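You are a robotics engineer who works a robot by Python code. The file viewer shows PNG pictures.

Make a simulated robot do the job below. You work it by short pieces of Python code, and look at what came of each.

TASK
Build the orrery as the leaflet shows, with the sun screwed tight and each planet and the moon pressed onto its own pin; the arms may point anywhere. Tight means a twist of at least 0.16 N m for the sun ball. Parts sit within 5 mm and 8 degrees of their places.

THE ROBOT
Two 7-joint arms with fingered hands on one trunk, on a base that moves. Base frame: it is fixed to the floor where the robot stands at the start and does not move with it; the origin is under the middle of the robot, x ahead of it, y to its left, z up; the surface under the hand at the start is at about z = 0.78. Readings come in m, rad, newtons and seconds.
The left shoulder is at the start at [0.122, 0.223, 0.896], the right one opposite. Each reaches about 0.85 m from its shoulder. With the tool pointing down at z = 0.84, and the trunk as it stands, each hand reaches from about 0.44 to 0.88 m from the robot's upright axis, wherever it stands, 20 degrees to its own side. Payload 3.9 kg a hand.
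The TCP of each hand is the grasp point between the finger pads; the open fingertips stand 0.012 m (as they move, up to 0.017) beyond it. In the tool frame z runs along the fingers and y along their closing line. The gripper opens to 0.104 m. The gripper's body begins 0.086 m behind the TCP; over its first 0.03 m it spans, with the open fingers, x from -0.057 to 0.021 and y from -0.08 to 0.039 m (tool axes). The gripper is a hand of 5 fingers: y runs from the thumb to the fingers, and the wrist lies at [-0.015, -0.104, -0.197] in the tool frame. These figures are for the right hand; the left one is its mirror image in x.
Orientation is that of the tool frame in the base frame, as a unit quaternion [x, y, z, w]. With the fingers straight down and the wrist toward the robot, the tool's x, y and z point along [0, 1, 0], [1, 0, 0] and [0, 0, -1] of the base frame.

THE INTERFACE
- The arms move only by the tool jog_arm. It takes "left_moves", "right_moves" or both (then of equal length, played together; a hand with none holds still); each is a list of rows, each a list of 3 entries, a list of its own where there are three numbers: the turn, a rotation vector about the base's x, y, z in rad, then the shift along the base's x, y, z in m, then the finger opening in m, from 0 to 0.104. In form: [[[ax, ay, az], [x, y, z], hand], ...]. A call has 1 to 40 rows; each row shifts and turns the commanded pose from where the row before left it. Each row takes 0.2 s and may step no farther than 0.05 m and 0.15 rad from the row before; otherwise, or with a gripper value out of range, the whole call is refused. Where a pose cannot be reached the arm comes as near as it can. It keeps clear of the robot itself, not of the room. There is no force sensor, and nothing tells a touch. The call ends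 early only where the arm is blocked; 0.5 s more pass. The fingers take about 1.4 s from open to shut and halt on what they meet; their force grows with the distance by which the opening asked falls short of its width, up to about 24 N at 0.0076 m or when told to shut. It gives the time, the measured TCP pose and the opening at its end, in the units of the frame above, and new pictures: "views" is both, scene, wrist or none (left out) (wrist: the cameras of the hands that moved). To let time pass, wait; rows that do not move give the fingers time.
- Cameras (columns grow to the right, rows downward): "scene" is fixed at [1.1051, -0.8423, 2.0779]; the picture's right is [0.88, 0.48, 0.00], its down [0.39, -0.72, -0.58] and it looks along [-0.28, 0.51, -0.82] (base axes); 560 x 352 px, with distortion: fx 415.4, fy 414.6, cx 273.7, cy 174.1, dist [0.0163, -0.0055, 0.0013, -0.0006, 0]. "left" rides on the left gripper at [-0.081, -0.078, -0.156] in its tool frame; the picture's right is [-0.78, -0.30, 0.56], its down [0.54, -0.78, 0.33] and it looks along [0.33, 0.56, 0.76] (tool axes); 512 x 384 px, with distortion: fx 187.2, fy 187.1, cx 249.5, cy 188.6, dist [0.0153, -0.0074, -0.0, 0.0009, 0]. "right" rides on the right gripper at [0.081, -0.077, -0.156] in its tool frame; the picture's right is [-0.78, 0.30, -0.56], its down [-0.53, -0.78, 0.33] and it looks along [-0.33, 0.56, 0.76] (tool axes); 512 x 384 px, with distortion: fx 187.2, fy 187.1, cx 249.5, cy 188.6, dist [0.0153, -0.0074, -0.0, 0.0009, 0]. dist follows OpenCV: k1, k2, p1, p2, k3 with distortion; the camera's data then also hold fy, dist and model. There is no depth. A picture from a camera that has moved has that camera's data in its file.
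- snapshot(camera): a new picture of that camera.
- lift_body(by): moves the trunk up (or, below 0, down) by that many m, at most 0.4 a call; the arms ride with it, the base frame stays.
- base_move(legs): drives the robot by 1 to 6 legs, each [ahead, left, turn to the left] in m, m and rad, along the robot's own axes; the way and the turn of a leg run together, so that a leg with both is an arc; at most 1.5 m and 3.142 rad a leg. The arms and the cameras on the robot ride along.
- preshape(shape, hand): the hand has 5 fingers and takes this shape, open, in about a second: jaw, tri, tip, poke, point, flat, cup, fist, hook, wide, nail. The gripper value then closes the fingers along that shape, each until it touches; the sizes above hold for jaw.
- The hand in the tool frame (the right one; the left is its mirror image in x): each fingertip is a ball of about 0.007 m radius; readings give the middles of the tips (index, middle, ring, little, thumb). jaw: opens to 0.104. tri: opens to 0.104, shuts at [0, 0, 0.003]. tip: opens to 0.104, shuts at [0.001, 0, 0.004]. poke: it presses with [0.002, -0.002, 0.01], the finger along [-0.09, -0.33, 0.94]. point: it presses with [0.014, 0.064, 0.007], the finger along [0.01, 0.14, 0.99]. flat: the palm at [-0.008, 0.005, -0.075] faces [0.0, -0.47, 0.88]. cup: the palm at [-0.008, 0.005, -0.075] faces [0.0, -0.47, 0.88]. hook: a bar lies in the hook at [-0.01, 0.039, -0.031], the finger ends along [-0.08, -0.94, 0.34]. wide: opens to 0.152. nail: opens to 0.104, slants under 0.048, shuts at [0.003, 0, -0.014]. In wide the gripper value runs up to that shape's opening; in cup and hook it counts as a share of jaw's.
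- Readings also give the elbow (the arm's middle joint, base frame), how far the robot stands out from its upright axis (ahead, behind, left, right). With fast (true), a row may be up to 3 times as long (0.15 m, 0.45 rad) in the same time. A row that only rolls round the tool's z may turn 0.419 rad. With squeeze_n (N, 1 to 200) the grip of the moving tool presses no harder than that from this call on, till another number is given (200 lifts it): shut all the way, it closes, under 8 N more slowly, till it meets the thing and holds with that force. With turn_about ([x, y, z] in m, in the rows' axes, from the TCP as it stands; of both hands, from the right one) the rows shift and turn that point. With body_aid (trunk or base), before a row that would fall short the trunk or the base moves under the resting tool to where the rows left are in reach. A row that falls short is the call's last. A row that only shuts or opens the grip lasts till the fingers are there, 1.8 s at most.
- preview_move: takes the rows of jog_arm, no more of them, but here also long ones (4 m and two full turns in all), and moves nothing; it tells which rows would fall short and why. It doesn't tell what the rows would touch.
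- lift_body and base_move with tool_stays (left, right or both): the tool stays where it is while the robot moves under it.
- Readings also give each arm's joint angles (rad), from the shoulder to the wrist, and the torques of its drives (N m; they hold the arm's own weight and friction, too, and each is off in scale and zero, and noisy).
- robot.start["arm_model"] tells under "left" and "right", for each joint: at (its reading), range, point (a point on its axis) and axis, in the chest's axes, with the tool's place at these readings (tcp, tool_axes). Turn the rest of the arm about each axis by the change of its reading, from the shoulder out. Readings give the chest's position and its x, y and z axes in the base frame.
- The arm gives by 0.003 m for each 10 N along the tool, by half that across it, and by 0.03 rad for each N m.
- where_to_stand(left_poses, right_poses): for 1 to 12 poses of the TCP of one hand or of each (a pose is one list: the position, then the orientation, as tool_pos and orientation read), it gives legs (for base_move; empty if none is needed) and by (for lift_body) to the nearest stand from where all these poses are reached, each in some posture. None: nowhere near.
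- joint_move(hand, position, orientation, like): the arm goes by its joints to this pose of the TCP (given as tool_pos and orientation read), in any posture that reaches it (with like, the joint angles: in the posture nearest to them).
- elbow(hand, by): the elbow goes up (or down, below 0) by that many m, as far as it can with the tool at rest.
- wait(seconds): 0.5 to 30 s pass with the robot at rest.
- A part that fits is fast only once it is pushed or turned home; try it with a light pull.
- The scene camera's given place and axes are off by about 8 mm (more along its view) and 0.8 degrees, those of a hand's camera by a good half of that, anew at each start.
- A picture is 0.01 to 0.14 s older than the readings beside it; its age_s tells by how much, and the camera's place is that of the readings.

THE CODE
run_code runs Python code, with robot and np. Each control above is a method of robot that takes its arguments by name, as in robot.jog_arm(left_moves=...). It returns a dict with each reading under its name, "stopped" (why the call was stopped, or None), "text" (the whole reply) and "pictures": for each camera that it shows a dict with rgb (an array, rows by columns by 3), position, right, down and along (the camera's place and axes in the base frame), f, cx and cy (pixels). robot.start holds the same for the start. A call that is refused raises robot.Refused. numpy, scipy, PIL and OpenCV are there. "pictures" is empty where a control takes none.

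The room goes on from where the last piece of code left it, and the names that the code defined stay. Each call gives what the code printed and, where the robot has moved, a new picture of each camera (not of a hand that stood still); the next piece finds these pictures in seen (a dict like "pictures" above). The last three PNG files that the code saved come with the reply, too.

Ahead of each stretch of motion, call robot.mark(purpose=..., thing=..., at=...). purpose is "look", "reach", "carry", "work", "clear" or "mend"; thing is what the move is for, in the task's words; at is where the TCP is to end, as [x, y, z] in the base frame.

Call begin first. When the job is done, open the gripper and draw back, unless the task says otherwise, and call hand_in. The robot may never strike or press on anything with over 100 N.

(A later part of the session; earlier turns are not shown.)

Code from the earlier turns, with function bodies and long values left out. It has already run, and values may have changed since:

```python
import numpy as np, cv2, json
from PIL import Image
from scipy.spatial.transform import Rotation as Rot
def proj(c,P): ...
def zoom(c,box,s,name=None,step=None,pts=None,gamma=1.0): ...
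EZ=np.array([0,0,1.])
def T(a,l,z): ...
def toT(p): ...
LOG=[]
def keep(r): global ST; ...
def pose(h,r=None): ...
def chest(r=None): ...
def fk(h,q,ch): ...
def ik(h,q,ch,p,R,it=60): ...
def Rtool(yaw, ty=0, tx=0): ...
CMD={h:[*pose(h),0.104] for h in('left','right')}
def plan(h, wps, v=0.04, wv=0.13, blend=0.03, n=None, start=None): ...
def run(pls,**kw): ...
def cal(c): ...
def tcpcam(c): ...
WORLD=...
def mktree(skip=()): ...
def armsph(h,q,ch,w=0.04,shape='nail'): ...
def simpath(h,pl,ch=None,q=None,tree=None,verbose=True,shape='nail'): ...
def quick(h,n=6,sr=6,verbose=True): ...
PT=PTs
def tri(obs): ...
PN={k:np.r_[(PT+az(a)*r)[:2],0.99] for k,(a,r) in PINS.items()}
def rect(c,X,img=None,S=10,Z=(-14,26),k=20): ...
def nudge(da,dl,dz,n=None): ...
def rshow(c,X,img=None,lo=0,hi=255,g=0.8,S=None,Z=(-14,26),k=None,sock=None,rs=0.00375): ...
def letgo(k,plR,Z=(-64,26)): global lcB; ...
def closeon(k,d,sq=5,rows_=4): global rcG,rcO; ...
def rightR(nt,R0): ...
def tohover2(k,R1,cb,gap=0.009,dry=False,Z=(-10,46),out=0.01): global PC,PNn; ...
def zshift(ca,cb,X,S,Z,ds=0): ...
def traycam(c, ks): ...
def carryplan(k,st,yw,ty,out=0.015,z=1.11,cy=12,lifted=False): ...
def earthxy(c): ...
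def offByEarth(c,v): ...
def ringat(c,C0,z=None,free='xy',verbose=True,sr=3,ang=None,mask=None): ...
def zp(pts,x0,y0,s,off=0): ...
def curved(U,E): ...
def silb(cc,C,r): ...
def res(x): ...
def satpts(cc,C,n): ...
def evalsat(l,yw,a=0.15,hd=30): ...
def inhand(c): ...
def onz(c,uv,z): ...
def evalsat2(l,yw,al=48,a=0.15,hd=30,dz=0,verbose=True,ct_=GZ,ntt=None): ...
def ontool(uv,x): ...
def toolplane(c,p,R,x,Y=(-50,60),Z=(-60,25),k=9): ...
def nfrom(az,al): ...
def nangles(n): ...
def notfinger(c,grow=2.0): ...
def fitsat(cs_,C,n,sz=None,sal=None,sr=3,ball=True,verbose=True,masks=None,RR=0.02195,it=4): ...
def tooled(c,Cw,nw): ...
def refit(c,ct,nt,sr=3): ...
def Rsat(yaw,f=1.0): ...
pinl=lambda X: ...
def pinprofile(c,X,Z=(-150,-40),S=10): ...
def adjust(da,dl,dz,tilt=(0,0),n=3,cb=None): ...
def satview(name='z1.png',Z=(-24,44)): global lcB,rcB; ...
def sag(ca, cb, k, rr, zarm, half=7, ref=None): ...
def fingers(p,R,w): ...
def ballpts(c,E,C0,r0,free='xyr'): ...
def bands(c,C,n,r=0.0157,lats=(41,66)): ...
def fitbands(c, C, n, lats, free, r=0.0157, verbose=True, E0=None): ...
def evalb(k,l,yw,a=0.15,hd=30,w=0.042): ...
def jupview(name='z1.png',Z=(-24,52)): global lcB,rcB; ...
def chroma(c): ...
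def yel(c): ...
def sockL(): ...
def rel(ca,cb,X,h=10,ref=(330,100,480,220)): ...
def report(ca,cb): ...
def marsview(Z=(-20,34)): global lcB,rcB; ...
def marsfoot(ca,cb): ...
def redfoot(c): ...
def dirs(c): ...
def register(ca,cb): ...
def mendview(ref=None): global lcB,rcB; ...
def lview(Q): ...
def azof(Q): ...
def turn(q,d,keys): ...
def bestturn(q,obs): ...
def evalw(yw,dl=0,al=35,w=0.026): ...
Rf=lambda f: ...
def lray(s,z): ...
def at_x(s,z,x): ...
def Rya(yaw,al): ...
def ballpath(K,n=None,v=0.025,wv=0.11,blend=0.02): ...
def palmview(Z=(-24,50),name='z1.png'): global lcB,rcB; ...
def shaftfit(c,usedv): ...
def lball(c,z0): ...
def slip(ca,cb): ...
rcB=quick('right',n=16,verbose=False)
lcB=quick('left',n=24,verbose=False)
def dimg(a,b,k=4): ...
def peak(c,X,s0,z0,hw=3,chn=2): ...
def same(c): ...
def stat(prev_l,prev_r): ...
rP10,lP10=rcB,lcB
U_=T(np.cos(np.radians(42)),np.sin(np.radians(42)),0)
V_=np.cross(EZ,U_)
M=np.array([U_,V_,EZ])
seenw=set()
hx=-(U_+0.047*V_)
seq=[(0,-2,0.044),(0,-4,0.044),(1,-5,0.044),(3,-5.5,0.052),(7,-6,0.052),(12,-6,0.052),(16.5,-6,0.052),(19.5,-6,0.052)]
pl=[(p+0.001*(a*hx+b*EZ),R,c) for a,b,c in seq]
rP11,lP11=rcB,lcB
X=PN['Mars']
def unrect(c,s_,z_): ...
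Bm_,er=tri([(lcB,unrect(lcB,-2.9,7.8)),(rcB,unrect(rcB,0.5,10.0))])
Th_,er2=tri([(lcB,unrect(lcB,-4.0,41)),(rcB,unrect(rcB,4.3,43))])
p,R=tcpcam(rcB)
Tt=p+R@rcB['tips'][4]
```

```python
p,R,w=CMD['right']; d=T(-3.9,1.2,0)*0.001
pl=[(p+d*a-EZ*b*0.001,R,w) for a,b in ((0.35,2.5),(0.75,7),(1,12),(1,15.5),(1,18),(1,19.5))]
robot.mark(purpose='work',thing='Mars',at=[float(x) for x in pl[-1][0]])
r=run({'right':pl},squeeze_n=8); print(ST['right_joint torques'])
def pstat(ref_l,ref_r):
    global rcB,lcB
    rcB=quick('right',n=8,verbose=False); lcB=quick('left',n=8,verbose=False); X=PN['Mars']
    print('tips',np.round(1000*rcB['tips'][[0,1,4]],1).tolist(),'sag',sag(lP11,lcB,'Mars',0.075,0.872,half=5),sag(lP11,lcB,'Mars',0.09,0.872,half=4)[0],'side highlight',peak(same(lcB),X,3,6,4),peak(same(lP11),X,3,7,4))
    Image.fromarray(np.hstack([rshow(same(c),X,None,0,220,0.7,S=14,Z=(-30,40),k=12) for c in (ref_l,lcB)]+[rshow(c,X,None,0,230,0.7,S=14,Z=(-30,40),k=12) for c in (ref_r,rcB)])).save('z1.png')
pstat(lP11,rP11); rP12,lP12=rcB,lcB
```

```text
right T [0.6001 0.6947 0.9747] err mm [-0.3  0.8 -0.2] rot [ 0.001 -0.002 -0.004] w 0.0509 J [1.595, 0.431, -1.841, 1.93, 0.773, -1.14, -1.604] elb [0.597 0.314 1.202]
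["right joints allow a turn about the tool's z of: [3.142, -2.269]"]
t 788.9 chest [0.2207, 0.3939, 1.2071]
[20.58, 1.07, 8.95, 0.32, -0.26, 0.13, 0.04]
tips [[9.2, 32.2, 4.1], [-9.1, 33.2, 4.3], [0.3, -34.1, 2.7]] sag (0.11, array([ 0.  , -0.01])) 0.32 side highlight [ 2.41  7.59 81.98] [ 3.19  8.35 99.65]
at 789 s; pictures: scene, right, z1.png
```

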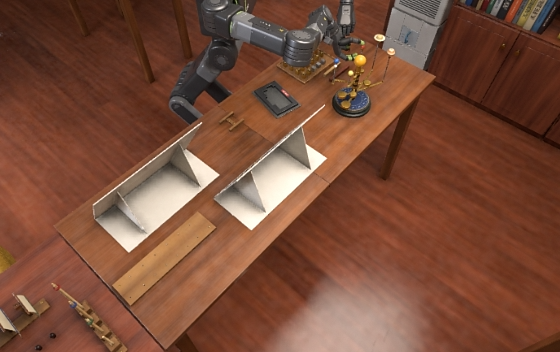

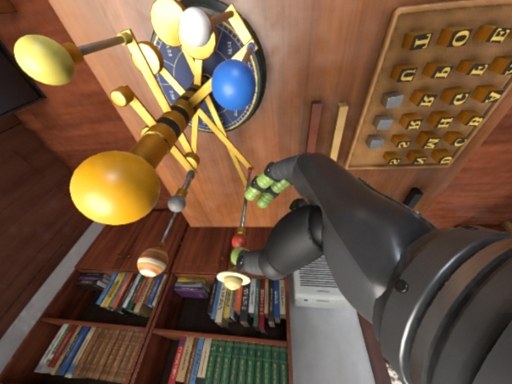

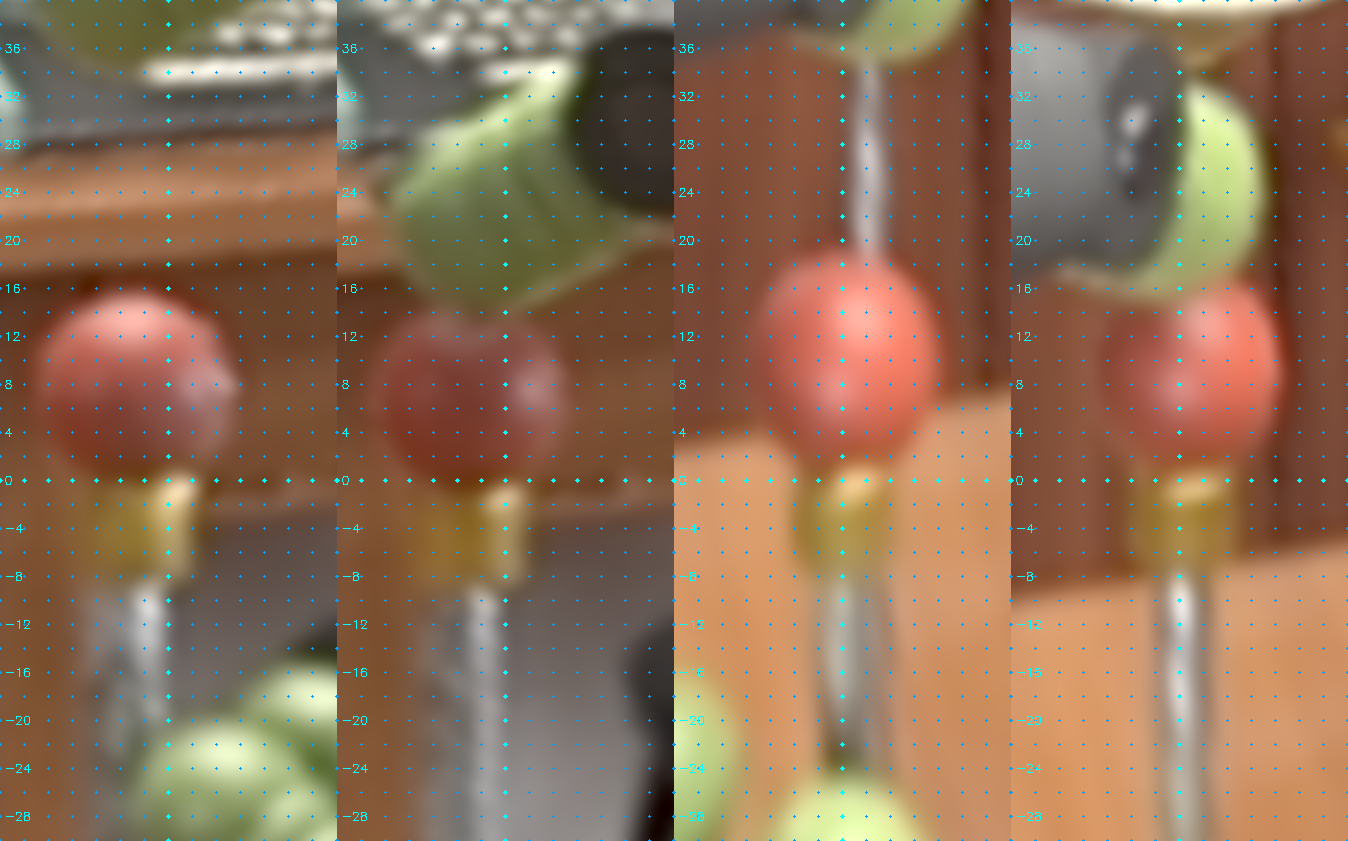

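```python
nudge(0.3,0.8,-4.0,n=4)
pstat(lP11,rP11); rP13,lP13=rcB,lcB
```

```text
right T [0.6026 0.6956 0.9719] err mm [1.9 0.9 1. ] rot [ 0.001 -0.002 -0.004] w 0.0516 J [1.588, 0.428, -1.845, 1.922, 0.764, -1.134, -1.602] elb [0.595 0.314 1.203]
["right joints allow a turn about the tool's z of: [3.142, -2.269]"]
t 789.8 chest [0.2206, 0.3939, 1.2071]
tq [18.75, 0.61, 8.27, 0.19, -0.31, 0.12, 0.07]
tips [[9.2, 32.2, 4.1], [-9.1, 33.2, 4.3], [-0.3, -34.6, 2.7]] sag (0.26, array([0., 0.])) 0.5 side highlight [ 0.78  6.69 71.96] [ 3.19  8.35 99.65]
at 790 s; pictures: scene, right, z1.png
```

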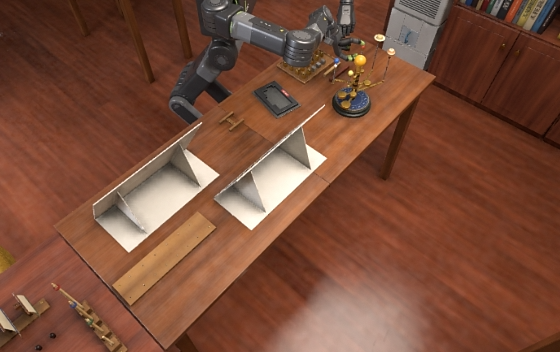

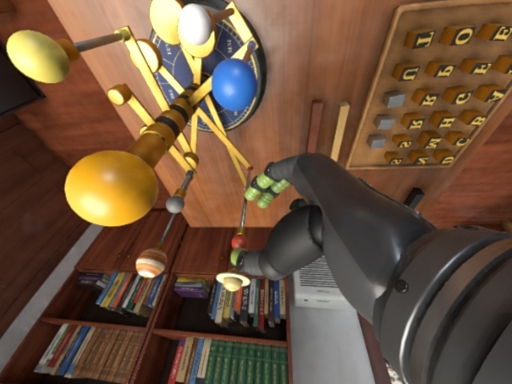

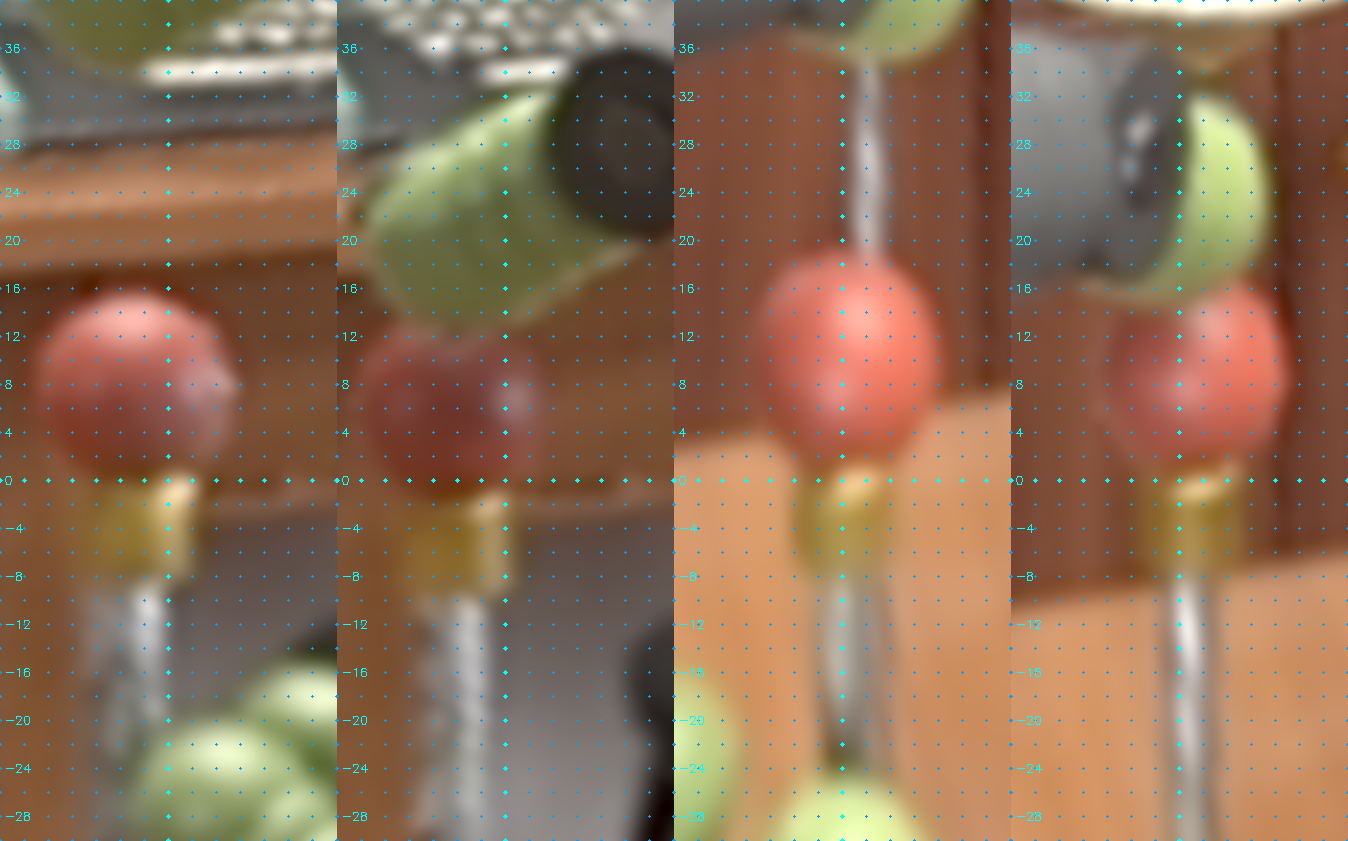

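```python
nudge(-0.2,0.2,-2.8,n=3)
pstat(lP11,rP11); rP14,lP14=rcB,lcB
```

```text
right T [0.6026 0.6981 0.971 ] err mm [2.1 3.2 2.9] rot [ 0.001 -0.003 -0.003] w 0.0525 J [1.583, 0.424, -1.847, 1.918, 0.757, -1.133, -1.6] elb [0.594 0.313 1.202]
["right joints allow a turn about the tool's z of: [3.142, -2.269]"]
t 790.6 chest [0.2205, 0.394, 1.2072]
tq [18.47, 1.28, 8.02, 0.68, -0.16, 0.0, 0.07]
tips [[9.2, 32.2, 4.1], [-9.1, 33.2, 4.3], [-0.3, -34.6, 2.7]] sag (2.4, array([ 0., -0.])) 1.81 side highlight [-0.14  4.15 83.54] [ 3.19  8.35 99.65]
at 791 s; pictures: scene, z1.png
```

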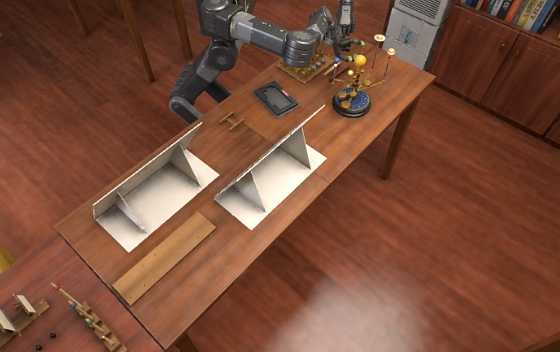

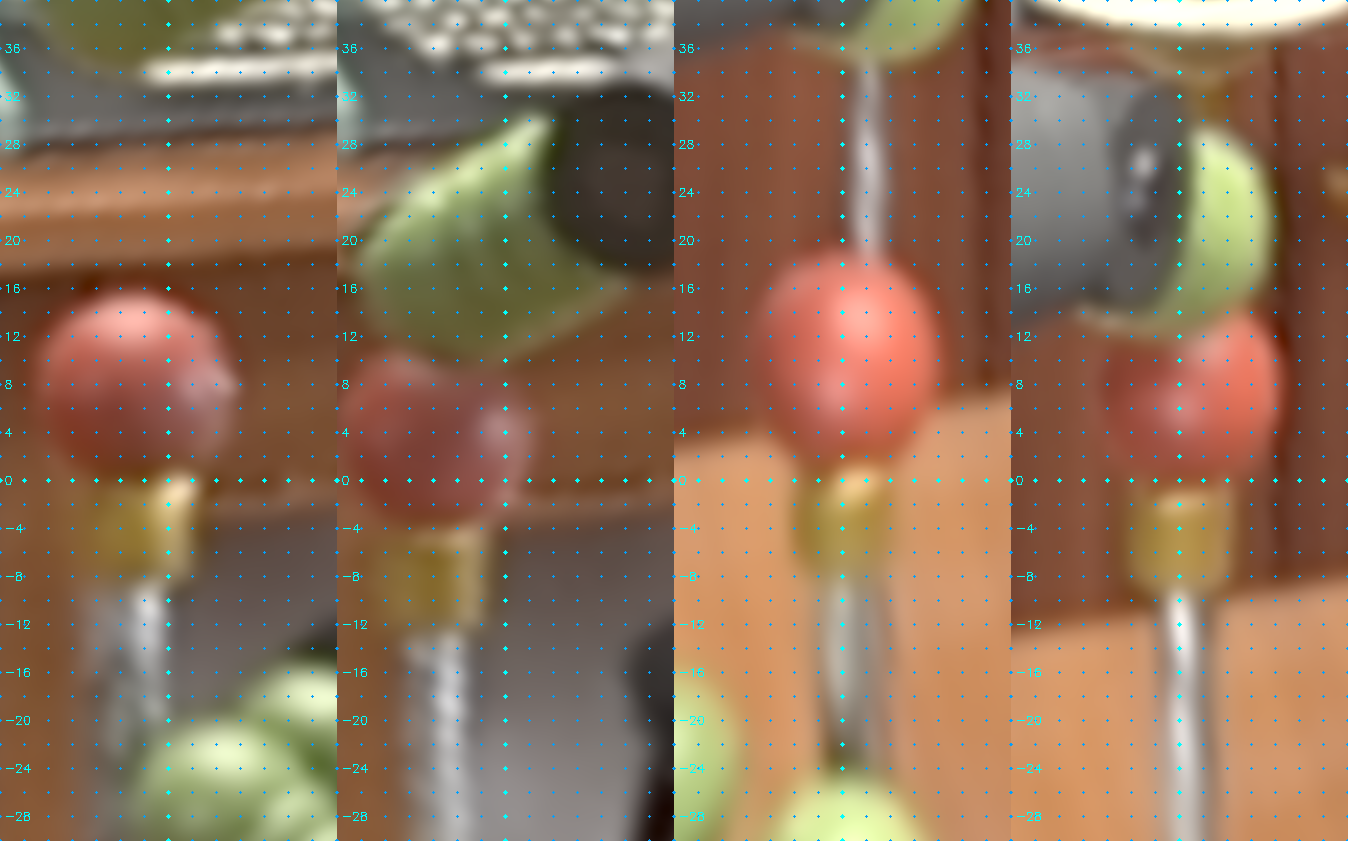

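```python
def Jz(i):
    l=LOG[i]; q=np.array(l['right_joint angles']); ch=(np.array(l['chest position']),np.array(l['chest axes']).T); out=[]
    p0=fk('right',q,ch)[0]
    for j in range(7):
        q2=q.copy(); q2[j]+=1e-4; out.append((fk('right',q2,ch)[0]-p0)[2]/1e-4)
    return np.array(out)
n=len(LOG)
def force(i,refs):
    J=Jz(i); d=np.array(LOG[i]['right_joint torques'])-np.mean([LOG[k]['right_joint torques'] for k in refs],0); return np.round(-(J@d)/(J@J),1),np.round(J,2),np.round(d,1)
print('now',force(n-1,[n-3,n-5,n-6]),force(n-2,[n-3,n-5,n-6])[0])
for nm,i,refs in (('Merc',213,[208,209,210]),('Venus',229,[225,226,227]),('Moon',258,[254,255,256]),('Sat',277,[273,274,275]),('Jup',291,[287,288,289]),('Mars1',304,[301,302,303]),('Earth',243,[240,241,242])): print(nm,force(i,refs))
Image.fromarray(np.vstack([zoom(dimg(lP11,lP14),(40,80,260,215),6)[:760]])).save('z2.png')
```

```text
now (np.float64(3.2), array([ 0.51, -0.  ,  0.4 , -0.01, -0.16,  0.01, -0.01]), array([-2. ,  0.7, -0.9,  0.6,  0.1, -0.1,  0. ])) 2.6
Merc (np.float64(7.1), array([ 0.51,  0.  ,  0.39, -0.  , -0.1 ,  0.04, -0.  ]), array([-3.4,  1.1, -3.2, -0.2,  0.3, -0.5, -0.1]))
Venus (np.float64(6.0), array([ 0.54, -0.  ,  0.38,  0.02, -0.01,  0.06,  0.01]), array([-3.6, -0.8, -1.8, -0.3,  0.1,  0.1, -0. ]))
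Moon (np.float64(4.8), array([ 0.53, -0.04,  0.35,  0.07, -0.1 ,  0.04,  0.01]), array([-2.5,  0. , -1.8, -0.4,  0. ,  0.2,  0. ]))
Sat (np.float64(5.6), array([ 0.51, -0.01,  0.2 ,  0.05,  0.07, -0.04, -0.  ]), array([-2.7,  1.8, -1.6, -0.4, -0.4, -0.3, -0.1]))
Jup (np.float64(4.6), array([ 0.6 , -0.01,  0.32,  0.05,  0.06,  0.06,  0.01]), array([-2.8,  0.4, -1.5, -0.1, -0.1, -0.2,  0. ]))
Mars1 (np.float64(2.1), array([ 0.49, -0.01,  0.41,  0.02, -0.03,  0.08,  0.01]), array([-0.9,  0.5, -1. , -0.4, -0. , -0.3, -0. ]))
Earth (np.float64(-0.8), array([ 0.5 , -0.04,  0.45,  0.07, -0.05,  0.12,  0.01]), array([ 0.6, -0.4,  0.2,  0.3,  0. , -0.1,  0. ]))
at 791 s; pictures: z2.png
```

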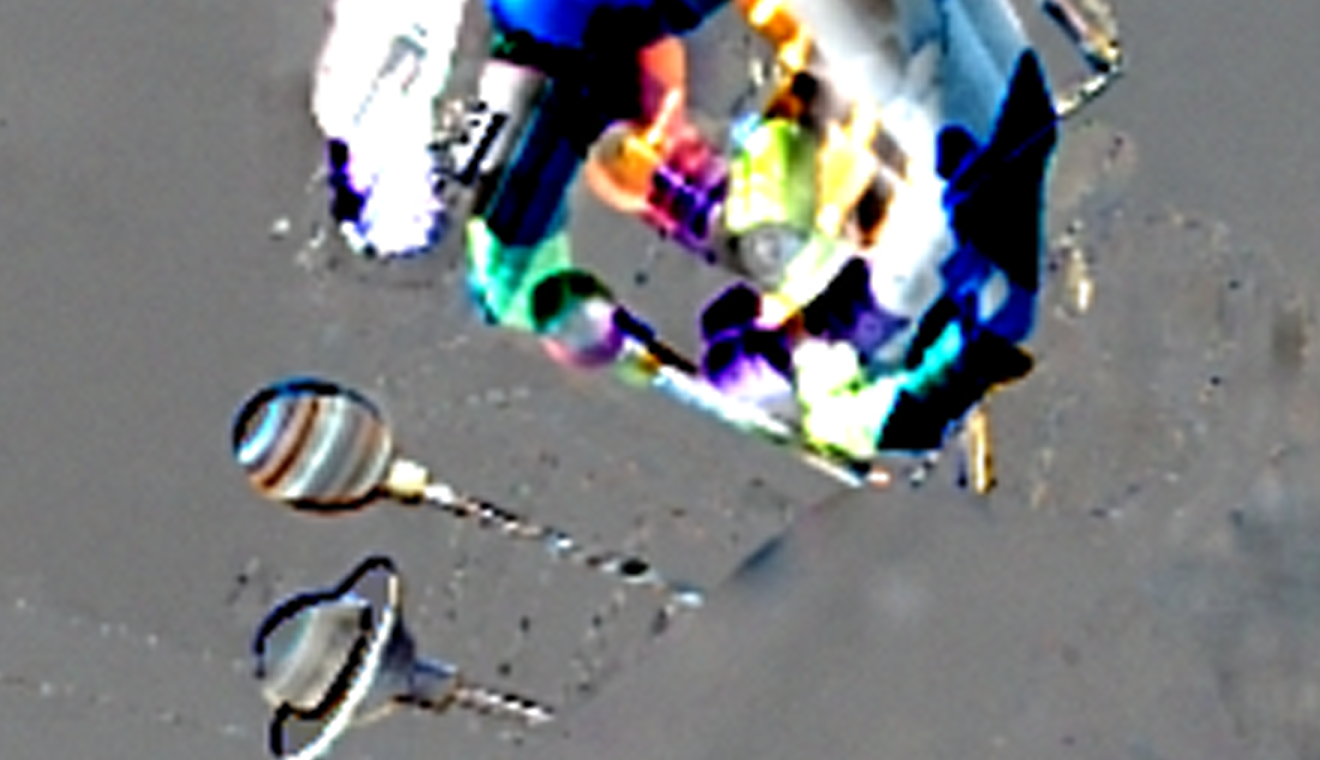

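```python
nudge(0.3,-0.2,-2.6,n=3)
pstat(lP11,rP11); rP15,lP15=rcB,lcB; print(force(len(LOG)-1,[n-3,n-5,n-6]))
```

```text
right T [0.6024 0.6967 0.9685] err mm [1.6 2.  3. ] rot [ 0.001 -0.003 -0.003] w 0.0525 J [1.578, 0.426, -1.848, 1.918, 0.75, -1.131, -1.599] elb [0.593 0.314 1.199]
["right joints allow a turn about the tool's z of: [3.142, -2.269]"]
t 791.7 chest [0.219, 0.392, 1.2067]
tq [17.54, 0.88, 7.01, 0.28, -0.02, -0.08, 0.14]
tips [[9.2, 32.2, 4.1], [-9.1, 33.2, 4.3], [-0.3, -34.6, 2.7]] sag (2.92, array([-0., -0.])) 2.2 side highlight [-0.67  2.97 58.48] [ 3.19  8.35 99.65]
(np.float64(5.3), array([ 0.51, -0.  ,  0.4 , -0.01, -0.16,  0.01, -0.01]), array([-2.9,  0.3, -2. ,  0.2,  0.3, -0.2,  0.1]))
at 792 s; pictures: scene, z1.png
```

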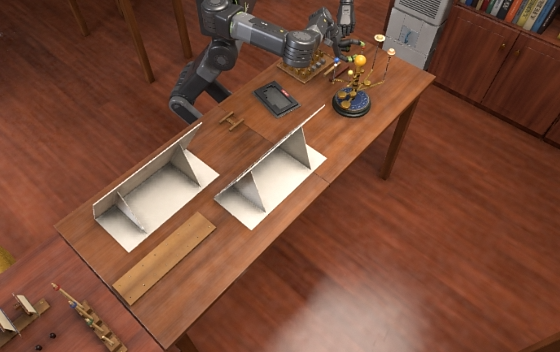

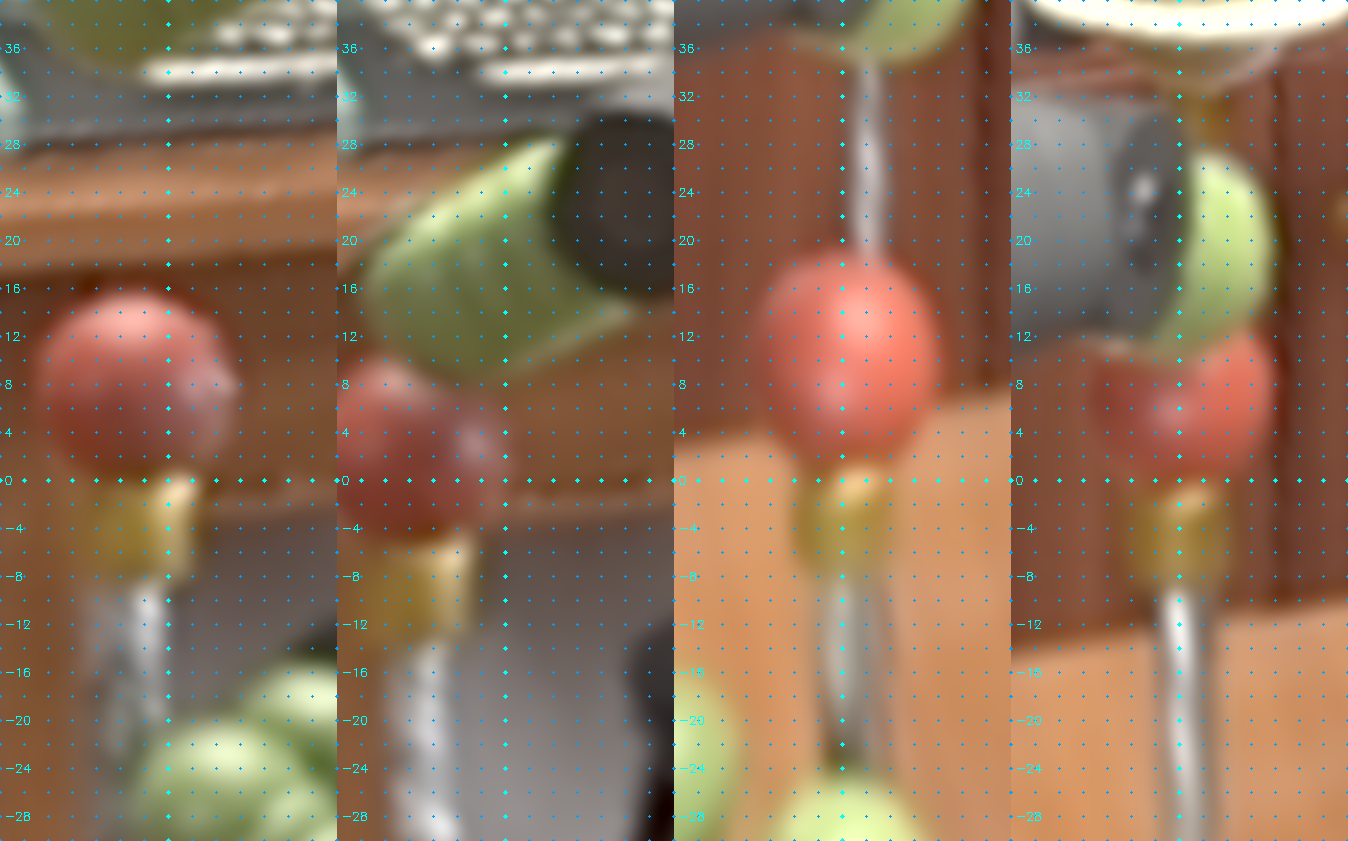

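```python
p,R,w=CMD['right']
pl=[(p+EZ*b*0.001,R,w) for b in (2.5,6,10,14,17)]
robot.mark(purpose='clear',thing='Mars',at=[float(x) for x in pl[-1][0]])
r=run({'right':pl}); print(ST['right_joint torques'])
pstat(lP11,rP11); rP16,lP16=rcB,lcB
X=PN['Mars']; print(peak(same(lP11),X,-3,13,4),peak(same(lcB),X,-3,12,5))
Image.fromarray(np.vstack([zoom(dimg(lP11,lP16),(40,80,260,215),6)[:760]])).save('z2.png')
```

```text
right T [0.6025 0.6956 0.9818] err mm [ 1.7  0.9 -0.7] rot [ 0.001 -0.002 -0.008] w 0.0507 J [1.607, 0.431, -1.831, 1.93, 0.792, -1.143, -1.614] elb [0.594 0.313 1.208]
["right joints allow a turn about the tool's z of: [3.142, -2.269]"]
t 793.0 chest [0.2194, 0.3919, 1.2066]
[19.74, 0.11, 8.96, 0.45, -0.32, 0.05, 0.03]
tips [[9.2, 32.2, 4.1], [-9.1, 33.2, 4.3], [-0.8, -32.6, 2.8]] sag (-0.08, array([-0.  ,  0.01])) -0.74 side highlight [-0.51  6.66 80.87] [ 3.19  8.35 99.65]
[ -3.02  13.33 129.23] [ -6.69  11.92 113.72]
at 793 s; pictures: scene, right, z1.png, z2.png
```

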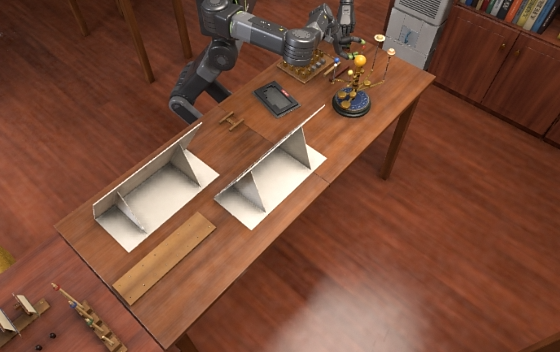

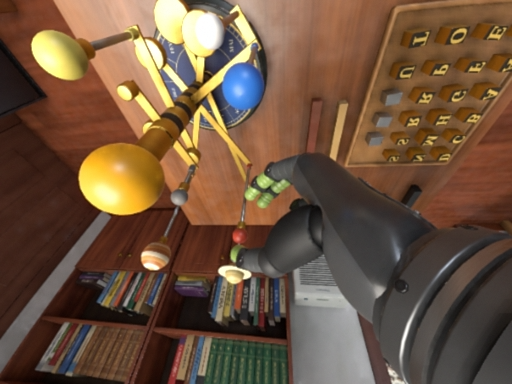

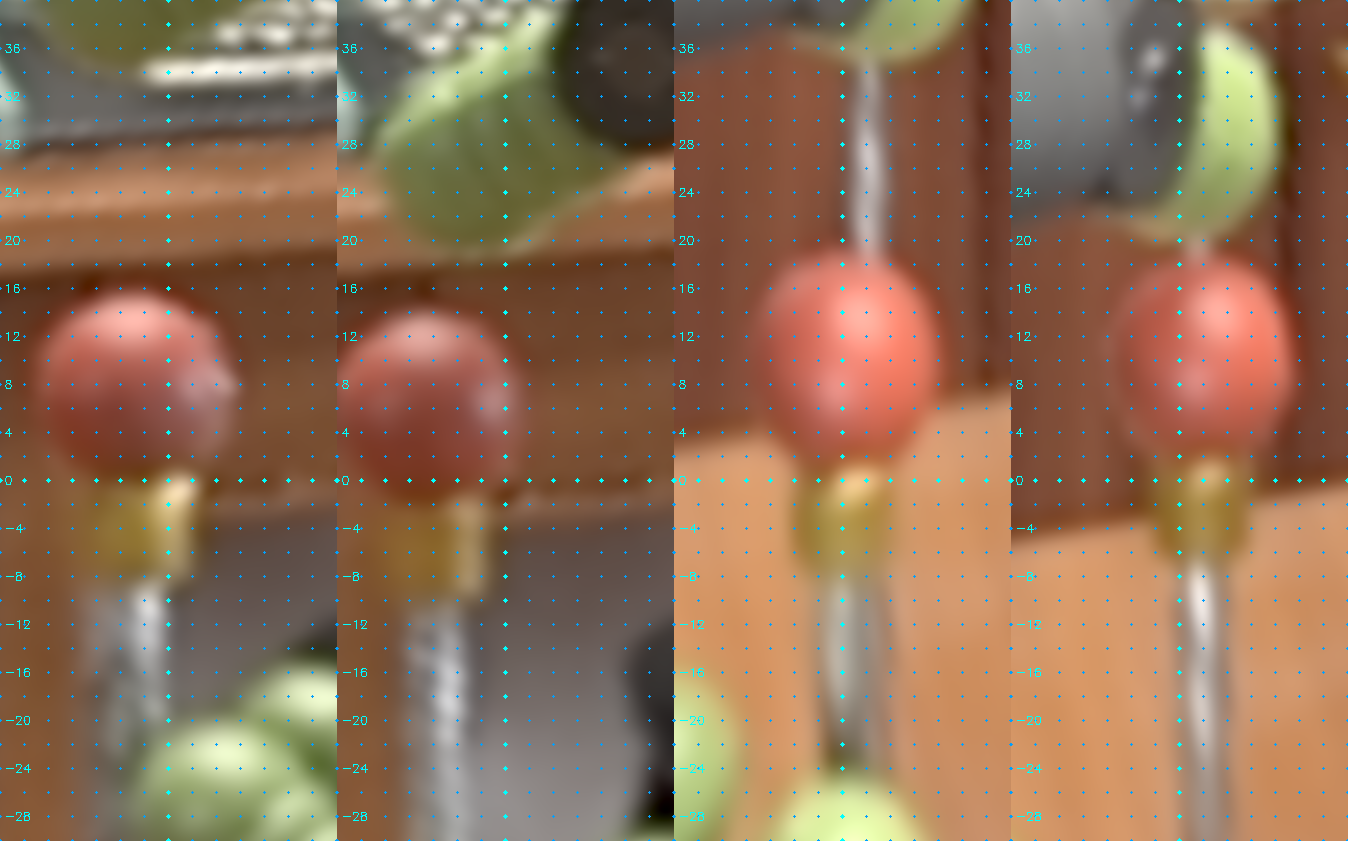

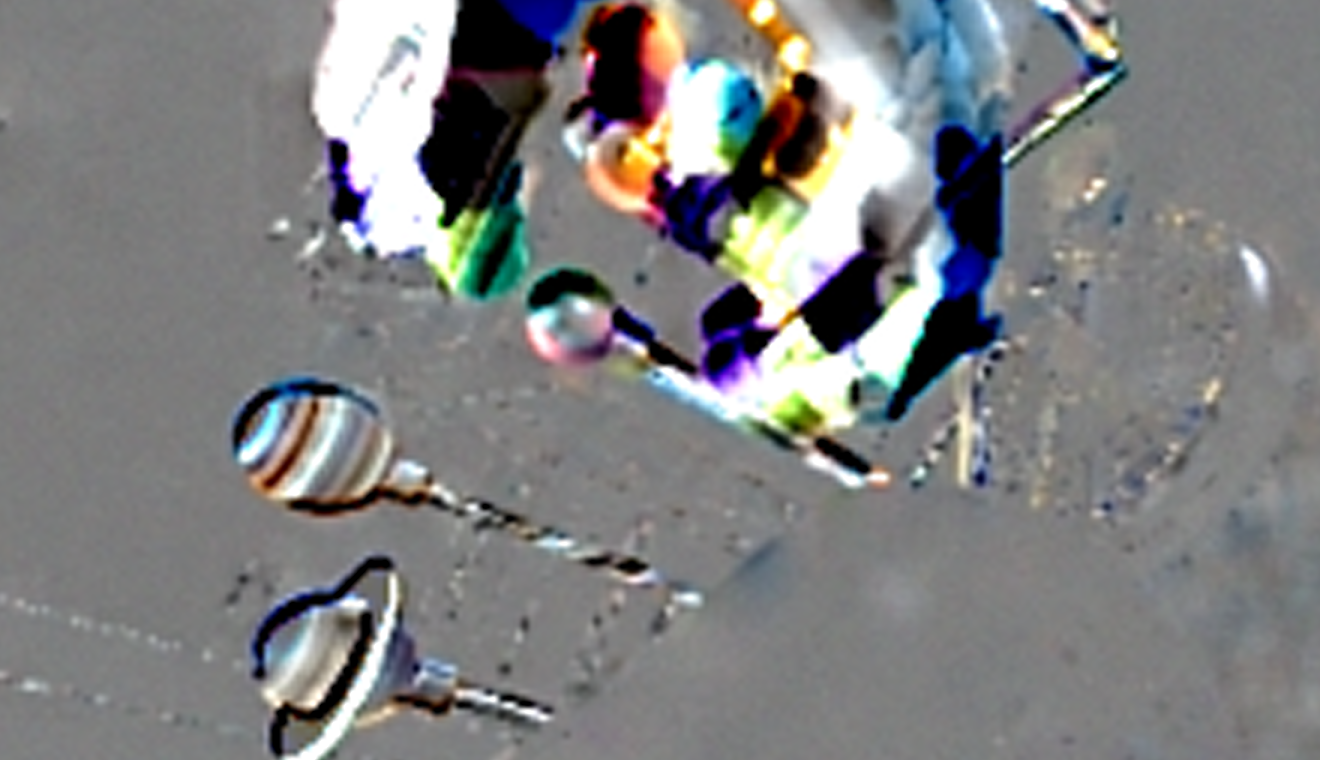

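```python
X=PN['Mars']
Bm_,er=tri([(lcB,unrect(lcB,-6.6,6.4)),(rcB,unrect(rcB,1.9,10.0))]); print(np.round(toT(Bm_),4),er)
pL,RL,wL=CMD['left']; print(toT(pL),np.round(toT(RL[:,1]),3),np.round(toT(RL[:,2]),3),wL, 'tcpcam',np.round(1000*toT(tcpcam(lcB)[0]-pL),1))
tipc=np.array([-0.0026,0,-0.0146]); RLg=Rtool(24)
offL_=tcpcam(lcB)[0]-pL
pg=Bm_-RLg@tipc-offL_; print(toT(pg))
pR,RR,wR=CMD['right']
hr=T(np.cos(np.radians(228)),np.sin(np.radians(228)),0)
plR=plan('right',[(pR-U_*0.04+EZ*0.003,None,None),(pR+hr*0.15+EZ*0.03,None,None)],v=0.02,n=14)
plL=plan('left',[(np.r_[pL[:2]*0.85+pg[:2]*0.15,1.03],None,None),(np.r_[pL[:2]*0.2+pg[:2]*0.8,1.035],RLg,0.036),(pg+EZ*0.028,RLg,0.036)],v=0.02,n=18)
simpath('right',plR,tree=mktree(('pinMars',)),shape='tri'); simpath('left',plL+[(pg,RLg,0.036)],tree=mktree(('pinMars',)),shape='nail')
def armarm(plR,plL):
    ch=chest(); qr=np.array(ST['right_joint angles']); ql=np.array(ST['left_joint angles']); out=[]
    for i in range(max(len(plR),len(plL))):
        a=plR[min(i,len(plR)-1)]; b=plL[min(i,len(plL)-1)]; qr,_=ik('right',qr,ch,a[0],a[1],20); ql,_=ik('left',ql,ch,b[0],b[1],20)
        Sr=armsph('right',qr,ch,a[2],'tri'); So=armsph('left',ql,ch,b[2],'nail')
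        s_=min((np.linalg.norm(P[:,None]-P2[None],axis=2).min()-r1-r2,k1,k2) for k1,(P,r1) in Sr.items() for k2,(P2,r2) in So.items()); out.append((int(s_[0]*1000),)+s_[1:])
    return out
print(armarm(plR,plL+[(pg,RLg,0.036)]))
```

```text
[0.6134 0.7053 0.9899] [array([-0.08, -0.01]), array([ 0.04, -0.09])]
[0.4388 0.7928 0.91  ] [ 0.628 -0.778  0.   ] [ 0.  0. -1.] 0.03 tcpcam [ 9.5 -9.2  0.4]
[0.6029 0.7169 0.9749]
sim right 14 err 0.0001 lim 0.03(j4) tips:48 curl:79 thenar:72 body:57 cam:77 [ 1.65  0.57 -1.83  2.49  0.74 -1.45 -1.34] [0.595 0.267 1.22 ]
sim left 19 err 0.0002 lim 0.65(j4) tips:26 curl:18 body:46 [ 1.54  0.33 -1.61  1.62  0.9  -1.3   1.27] [0.267 0.88  1.188]
[(75, 'curl', 'tips'), (72, 'curl', 'tips'), (71, 'curl', 'tips'), (75, 'curl', 'tips'), (82, 'curl', 'tips'), (92, 'curl', 'tips'), (101, 'curl', 'tips'), (100, 'tips', 'tips'), (102, 'tips', 'tips'), (110, 'tips', 'tips'), (120, 'wrist', 'cam'), (114, 'roll', 'cam'), (113, 'roll', 'cam'), (116, 'roll', 'cam'), (111, 'tips', 'tips'), (102, 'tips', 'thenar'), (97, 'tips', 'thenar'), (95, 'tips', 'thenar'), (73, 'tips', 'cam')]
at 793 s; pictures: none, as the robot has not moved
```

```python
pl0,Rl0=pose('left'); print(toT(pl0),np.degrees(np.arctan2(*toT(Rl0[:,1])[1::-1])), np.round(1000*toT(tcpcam(lcB)[0]-pl0),1), np.round(Rot.from_matrix(Rl0@RL.T).as_rotvec(),3))
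CMDLsave=CMD['left']; CMD['left']=[pl0,Rl0,0.03]
offL_=tcpcam(lcB)[0]-pl0
for az_,dist_ in ((235,0.12),(245,0.13)):
    hr=T(np.cos(np.radians(az_)),np.sin(np.radians(az_)),0)
    plR=plan('right',[(pR-U_*0.045+EZ*0.006,None,None),(pR+hr*dist_+EZ*0.06,None,None)],v=0.02,n=12); simpath('right',plR,tree=mktree(('pinMars',)),shape='tri')
    for yw in (-51,-30,-10):
        RLg=Rtool(yw); pg=Bm_-RLg@tipc-offL_
        plL=plan('left',[(np.r_[pl0[:2]*0.85+pg[:2]*0.15,1.02],None,None),(np.r_[pl0[:2]*0.2+pg[:2]*0.8,1.03],RLg,0.036),(pg+EZ*0.028,RLg,0.036)],v=0.02,n=16)
        simpath('left',plL+[(pg,RLg,0.036)],tree=mktree(('pinMars',)),shape='nail'); print(az_,yw,min(armarm(plR,plL+[(pg,RLg,0.036)])))
```

```text
[0.4485 0.7855 0.9111] -51.4291736810735 [-0.2 -2.  -0.7] [-0.008  0.    -0.006]
sim right 12 err 0.0001 lim 0.11(j4) tips:47 thenar:72 body:57 cam:77 [ 1.74  0.63 -1.78  2.4   0.87 -1.36 -1.47] [0.593 0.248 1.243]
sim left 17 err 0.0002 lim 0.72(j2) tips:23 curl:30 thenar:49 body:54 roll:75 [ 1.44  0.32 -1.41  1.19  1.77 -1.09 -0.66] [0.269 0.876 1.161]
235 -51 (60, 'curl', 'tips')
sim left 17 err 0.0002 lim 0.76(j4) tips:30 curl:20 thenar:61 body:52 [ 1.47  0.39 -1.5   1.39  1.51 -0.94 -0.08] [0.253 0.892 1.171]
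235 -30 (61, 'curl', 'tips')
sim left 17 err 0.0002 lim 0.76(j4) tips:43 curl:17 thenar:73 body:46 [ 1.51  0.4  -1.56  1.52  1.2  -0.97  0.51] [0.251 0.894 1.181]
235 -10 (41, 'tips', 'cam')
sim right 12 err 0.0001 lim 0.08(j4) tips:28 thenar:72 body:57 cam:77 [ 1.75  0.72 -1.79  2.43  0.87 -1.32 -1.52] [0.59  0.216 1.243]
sim left 17 err 0.0002 lim 0.72(j2) tips:23 curl:30 thenar:49 body:54 roll:75 [ 1.44  0.32 -1.41  1.19  1.77 -1.09 -0.66] [0.269 0.876 1.161]
245 -51 (62, 'curl', 'tips')
sim left 17 err 0.0002 lim 0.76(j4) tips:30 curl:20 thenar:61 body:52 [ 1.47  0.39 -1.5   1.39  1.51 -0.94 -0.08] [0.253 0.892 1.171]
245 -30 (62, 'curl', 'tips')
sim left 17 err 0.0002 lim 0.76(j4) tips:43 curl:17 thenar:73 body:46 [ 1.51  0.4  -1.56  1.52  1.2  -0.97  0.51] [0.251 0.894 1.181]
245 -10 (58, 'tips', 'cam')
at 793 s; pictures: none, as the robot has not moved
```

```python
hr=T(np.cos(np.radians(235)),np.sin(np.radians(235)),0)
plR=plan('right',[(pR-U_*0.045+EZ*0.008,None,None),(pR+hr*0.11+EZ*0.06,None,None)],v=0.02,n=10)
RLg=Rl0; pg=Bm_-RLg@tipc-offL_
plL=plan('left',[(np.r_[pl0[:2]*0.85+pg[:2]*0.15,1.02],None,None),(np.r_[pl0[:2]*0.2+pg[:2]*0.8,1.03],RLg,0.036),(pg+EZ*0.03,RLg,0.036)],v=0.02,n=15)
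print(min(armarm(plR,plL)))
robot.mark(purpose='reach',thing='Mars',at=[float(x) for x in pg])
r=run({'right':plR,'left':plL})
rcB=quick('right',n=8); lcB=quick('left',n=8); X=PN['Mars']
pl_,Rl_=tcpcam(lcB); tw=pl_+lcB['tips'][[0,4]]@Rl_.T; print(np.round(1000*lcB['tips'][[0,4]],1).tolist(),'tips-ball',np.round(1000*toT(tw.mean(0)-Bm_),1))
Image.fromarray(np.hstack([rshow(c,X,None,0,230,0.7,S=36,Z=(-30,70),k=8,sock=[Bm_,tw[0],tw[1]]) for c in (lcB,rcB)])).save('z1.png')
```

```text
(61, 'curl', 'tips')
right T [0.5378 0.6072 1.0434] err mm [0.1 2.7 0.9] rot [ 0.003 -0.002 -0.006] w 0.0511 J [1.735, 0.595, -1.78, 2.365, 0.866, -1.356, -1.461] elb [0.598 0.259 1.248]
left T [0.6165 0.7083 1.0066] err mm [ 0.8 -0.5  0.6] rot [ 0.002  0.    -0.002] w 0.0343 J [1.478, 0.323, -1.391, 1.201, 1.792, -1.127, -0.639] elb [0.27  0.877 1.181]
["left joints allow a turn about the tool's z of: [0.873, -3.142]", "right joints allow a turn about the tool's z of: [3.142, -1.92]"]
t 797.1 chest [0.2211, 0.3911, 1.2092]
loc 46 med 0.21 [-0.7 -1.4 -1.2 -1.3  0.1 -3.9]
loc 57 med 0.10 [-0.1  1.2  2.   2.   1.  -1.4]
[[-2.6, 25.3, -14.1], [-2.0, -24.8, -14.8]] tips-ball [ 1.6 -0.2 28.5]
at 797 s; pictures: scene, right, left, z1.png
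```

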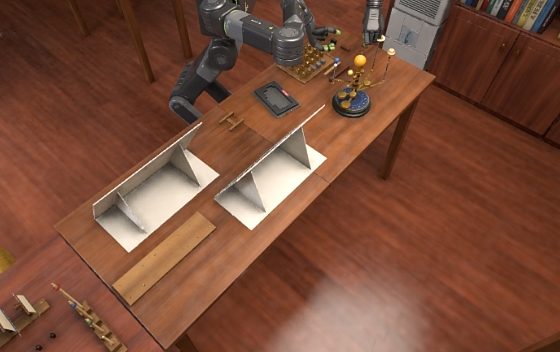

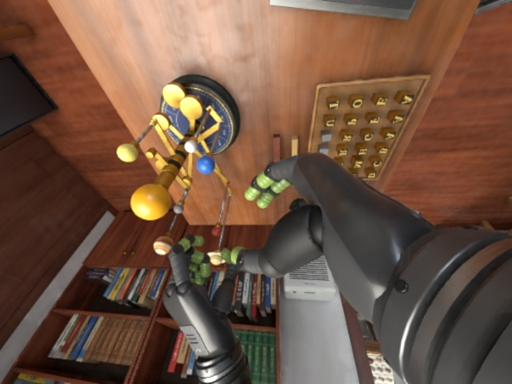

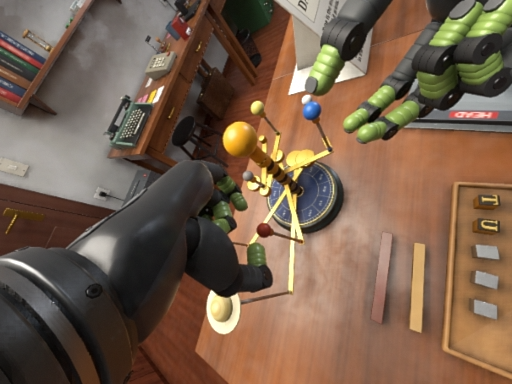

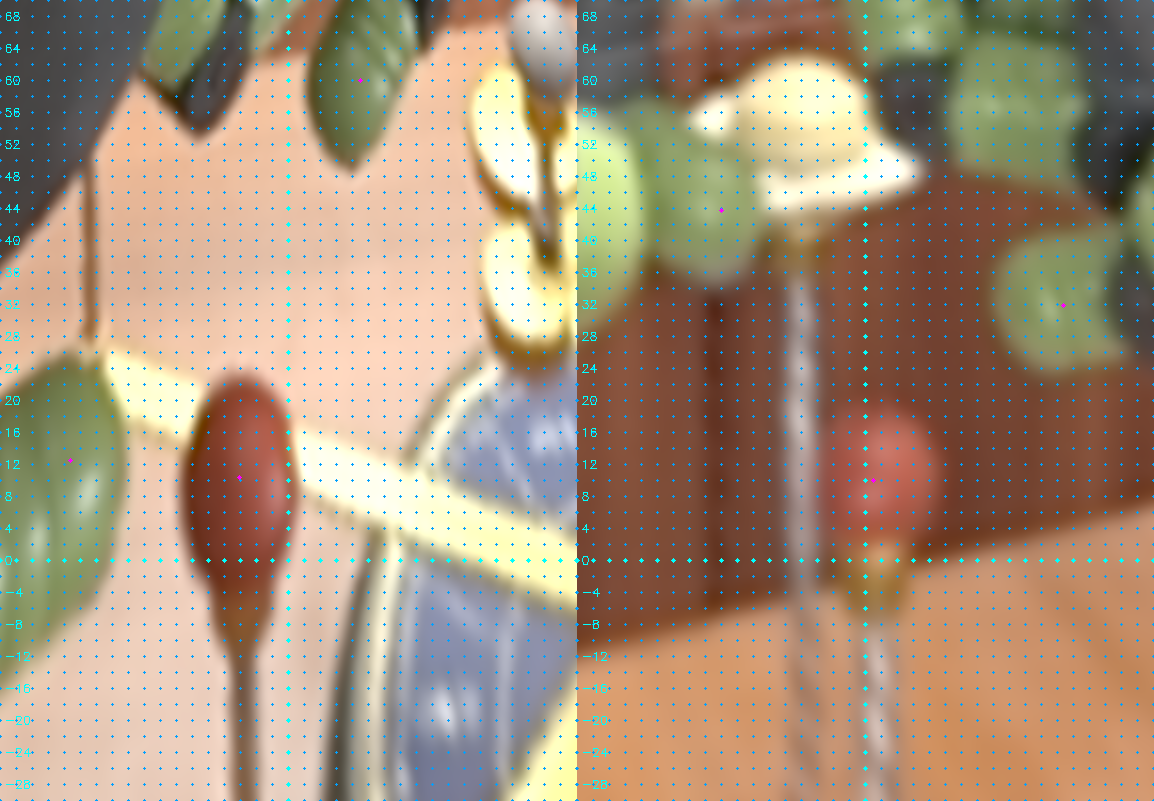

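```python
p,R,w=CMD['left']; d=T(-1.3,0.2,0)*0.001
pl=[(p+d*a-EZ*b*0.001,R,w) for a,b in ((0.4,4),(0.8,12),(1,20),(1,25.5),(1,27.5))]
r=run({'left':pl}); lQ0=quick('left',n=8,verbose=False); rQ0=quick('right',n=8,verbose=False)
pl_,Rl_=tcpcam(lQ0); tw=pl_+lQ0['tips'][[0,4]]@Rl_.T; print('tips-ball',np.round(1000*toT(tw.mean(0)-Bm_),1))
Image.fromarray(np.hstack([rshow(c,X,None,0,230,0.7,S=36,Z=(-30,50),k=8,sock=[Bm_,tw[0],tw[1]]) for c in (lQ0,rQ0)])).save('z1.png')
```

```text
left T [0.6159 0.7086 0.9775] err mm [ 1.6 -0.5 -1. ] rot [ 0.002  0.    -0.   ] w 0.0343 J [1.429, 0.325, -1.398, 1.203, 1.766, -1.093, -0.656] elb [0.269 0.879 1.163]
["left joints allow a turn about the tool's z of: [0.873, -3.142]"]
t 798.6 chest [0.2211, 0.3911, 1.2092]
tips-ball [ 1.1 -0.6  0.6]
at 799 s; pictures: scene, left, z1.png
```

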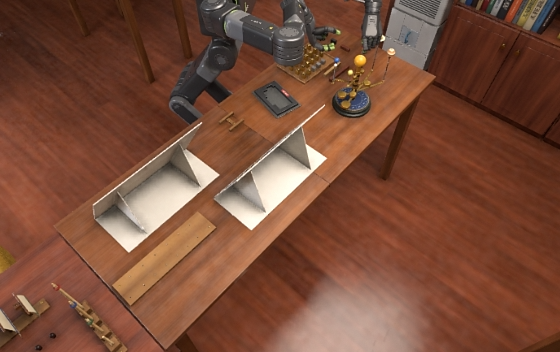

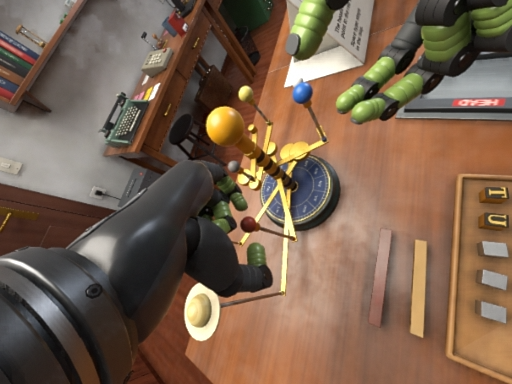

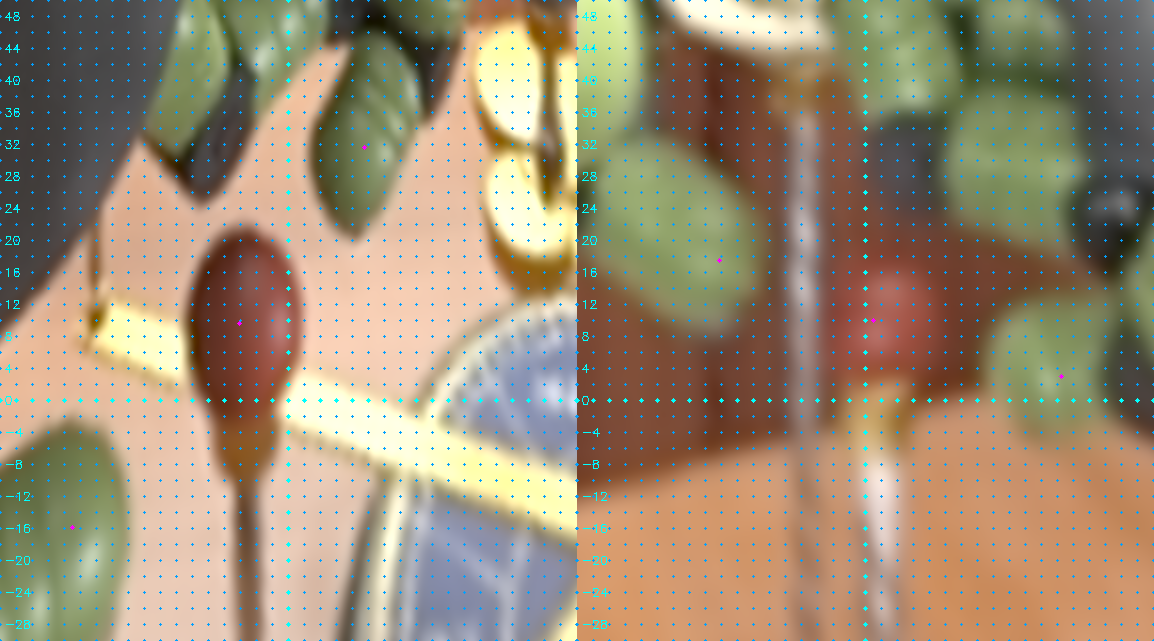

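```python
p,R,w=CMD['left']
robot.mark(purpose='work',thing='Mars',at=[float(x) for x in p+EZ*0.004])
r=run({'left':[(p,R,0.0)]},squeeze_n=2); lQ1=quick('left',n=8,verbose=False); rQ1=quick('right',n=8,verbose=False)
print(np.round(1000*lQ1['tips'][[0,4]],1).tolist(),ST['left_joint torques'])
Image.fromarray(np.hstack([rshow(c,X,None,0,230,0.7,S=24,Z=(-120,40),k=7) for c in (lQ0,lQ1,rQ0,rQ1)])).save('z1.png')
```

```text
left T [0.6144 0.708  0.978 ] err mm [ 0.  -1.  -0.5] rot [ 0.002  0.    -0.   ] w 0.0124 J [1.429, 0.325, -1.398, 1.203, 1.766, -1.093, -0.656] elb [0.269 0.879 1.163]
["left joints allow a turn about the tool's z of: [0.873, -3.142]"]
t 800.5 chest [0.2212, 0.3909, 1.2091]
[[-2.8, 11.0, -14.2], [-3.0, -16.0, -16.3]] [18.06, -0.24, 6.64, 1.1, 0.3, 0.57, -0.06]
at 801 s; pictures: scene, left, z1.png
```

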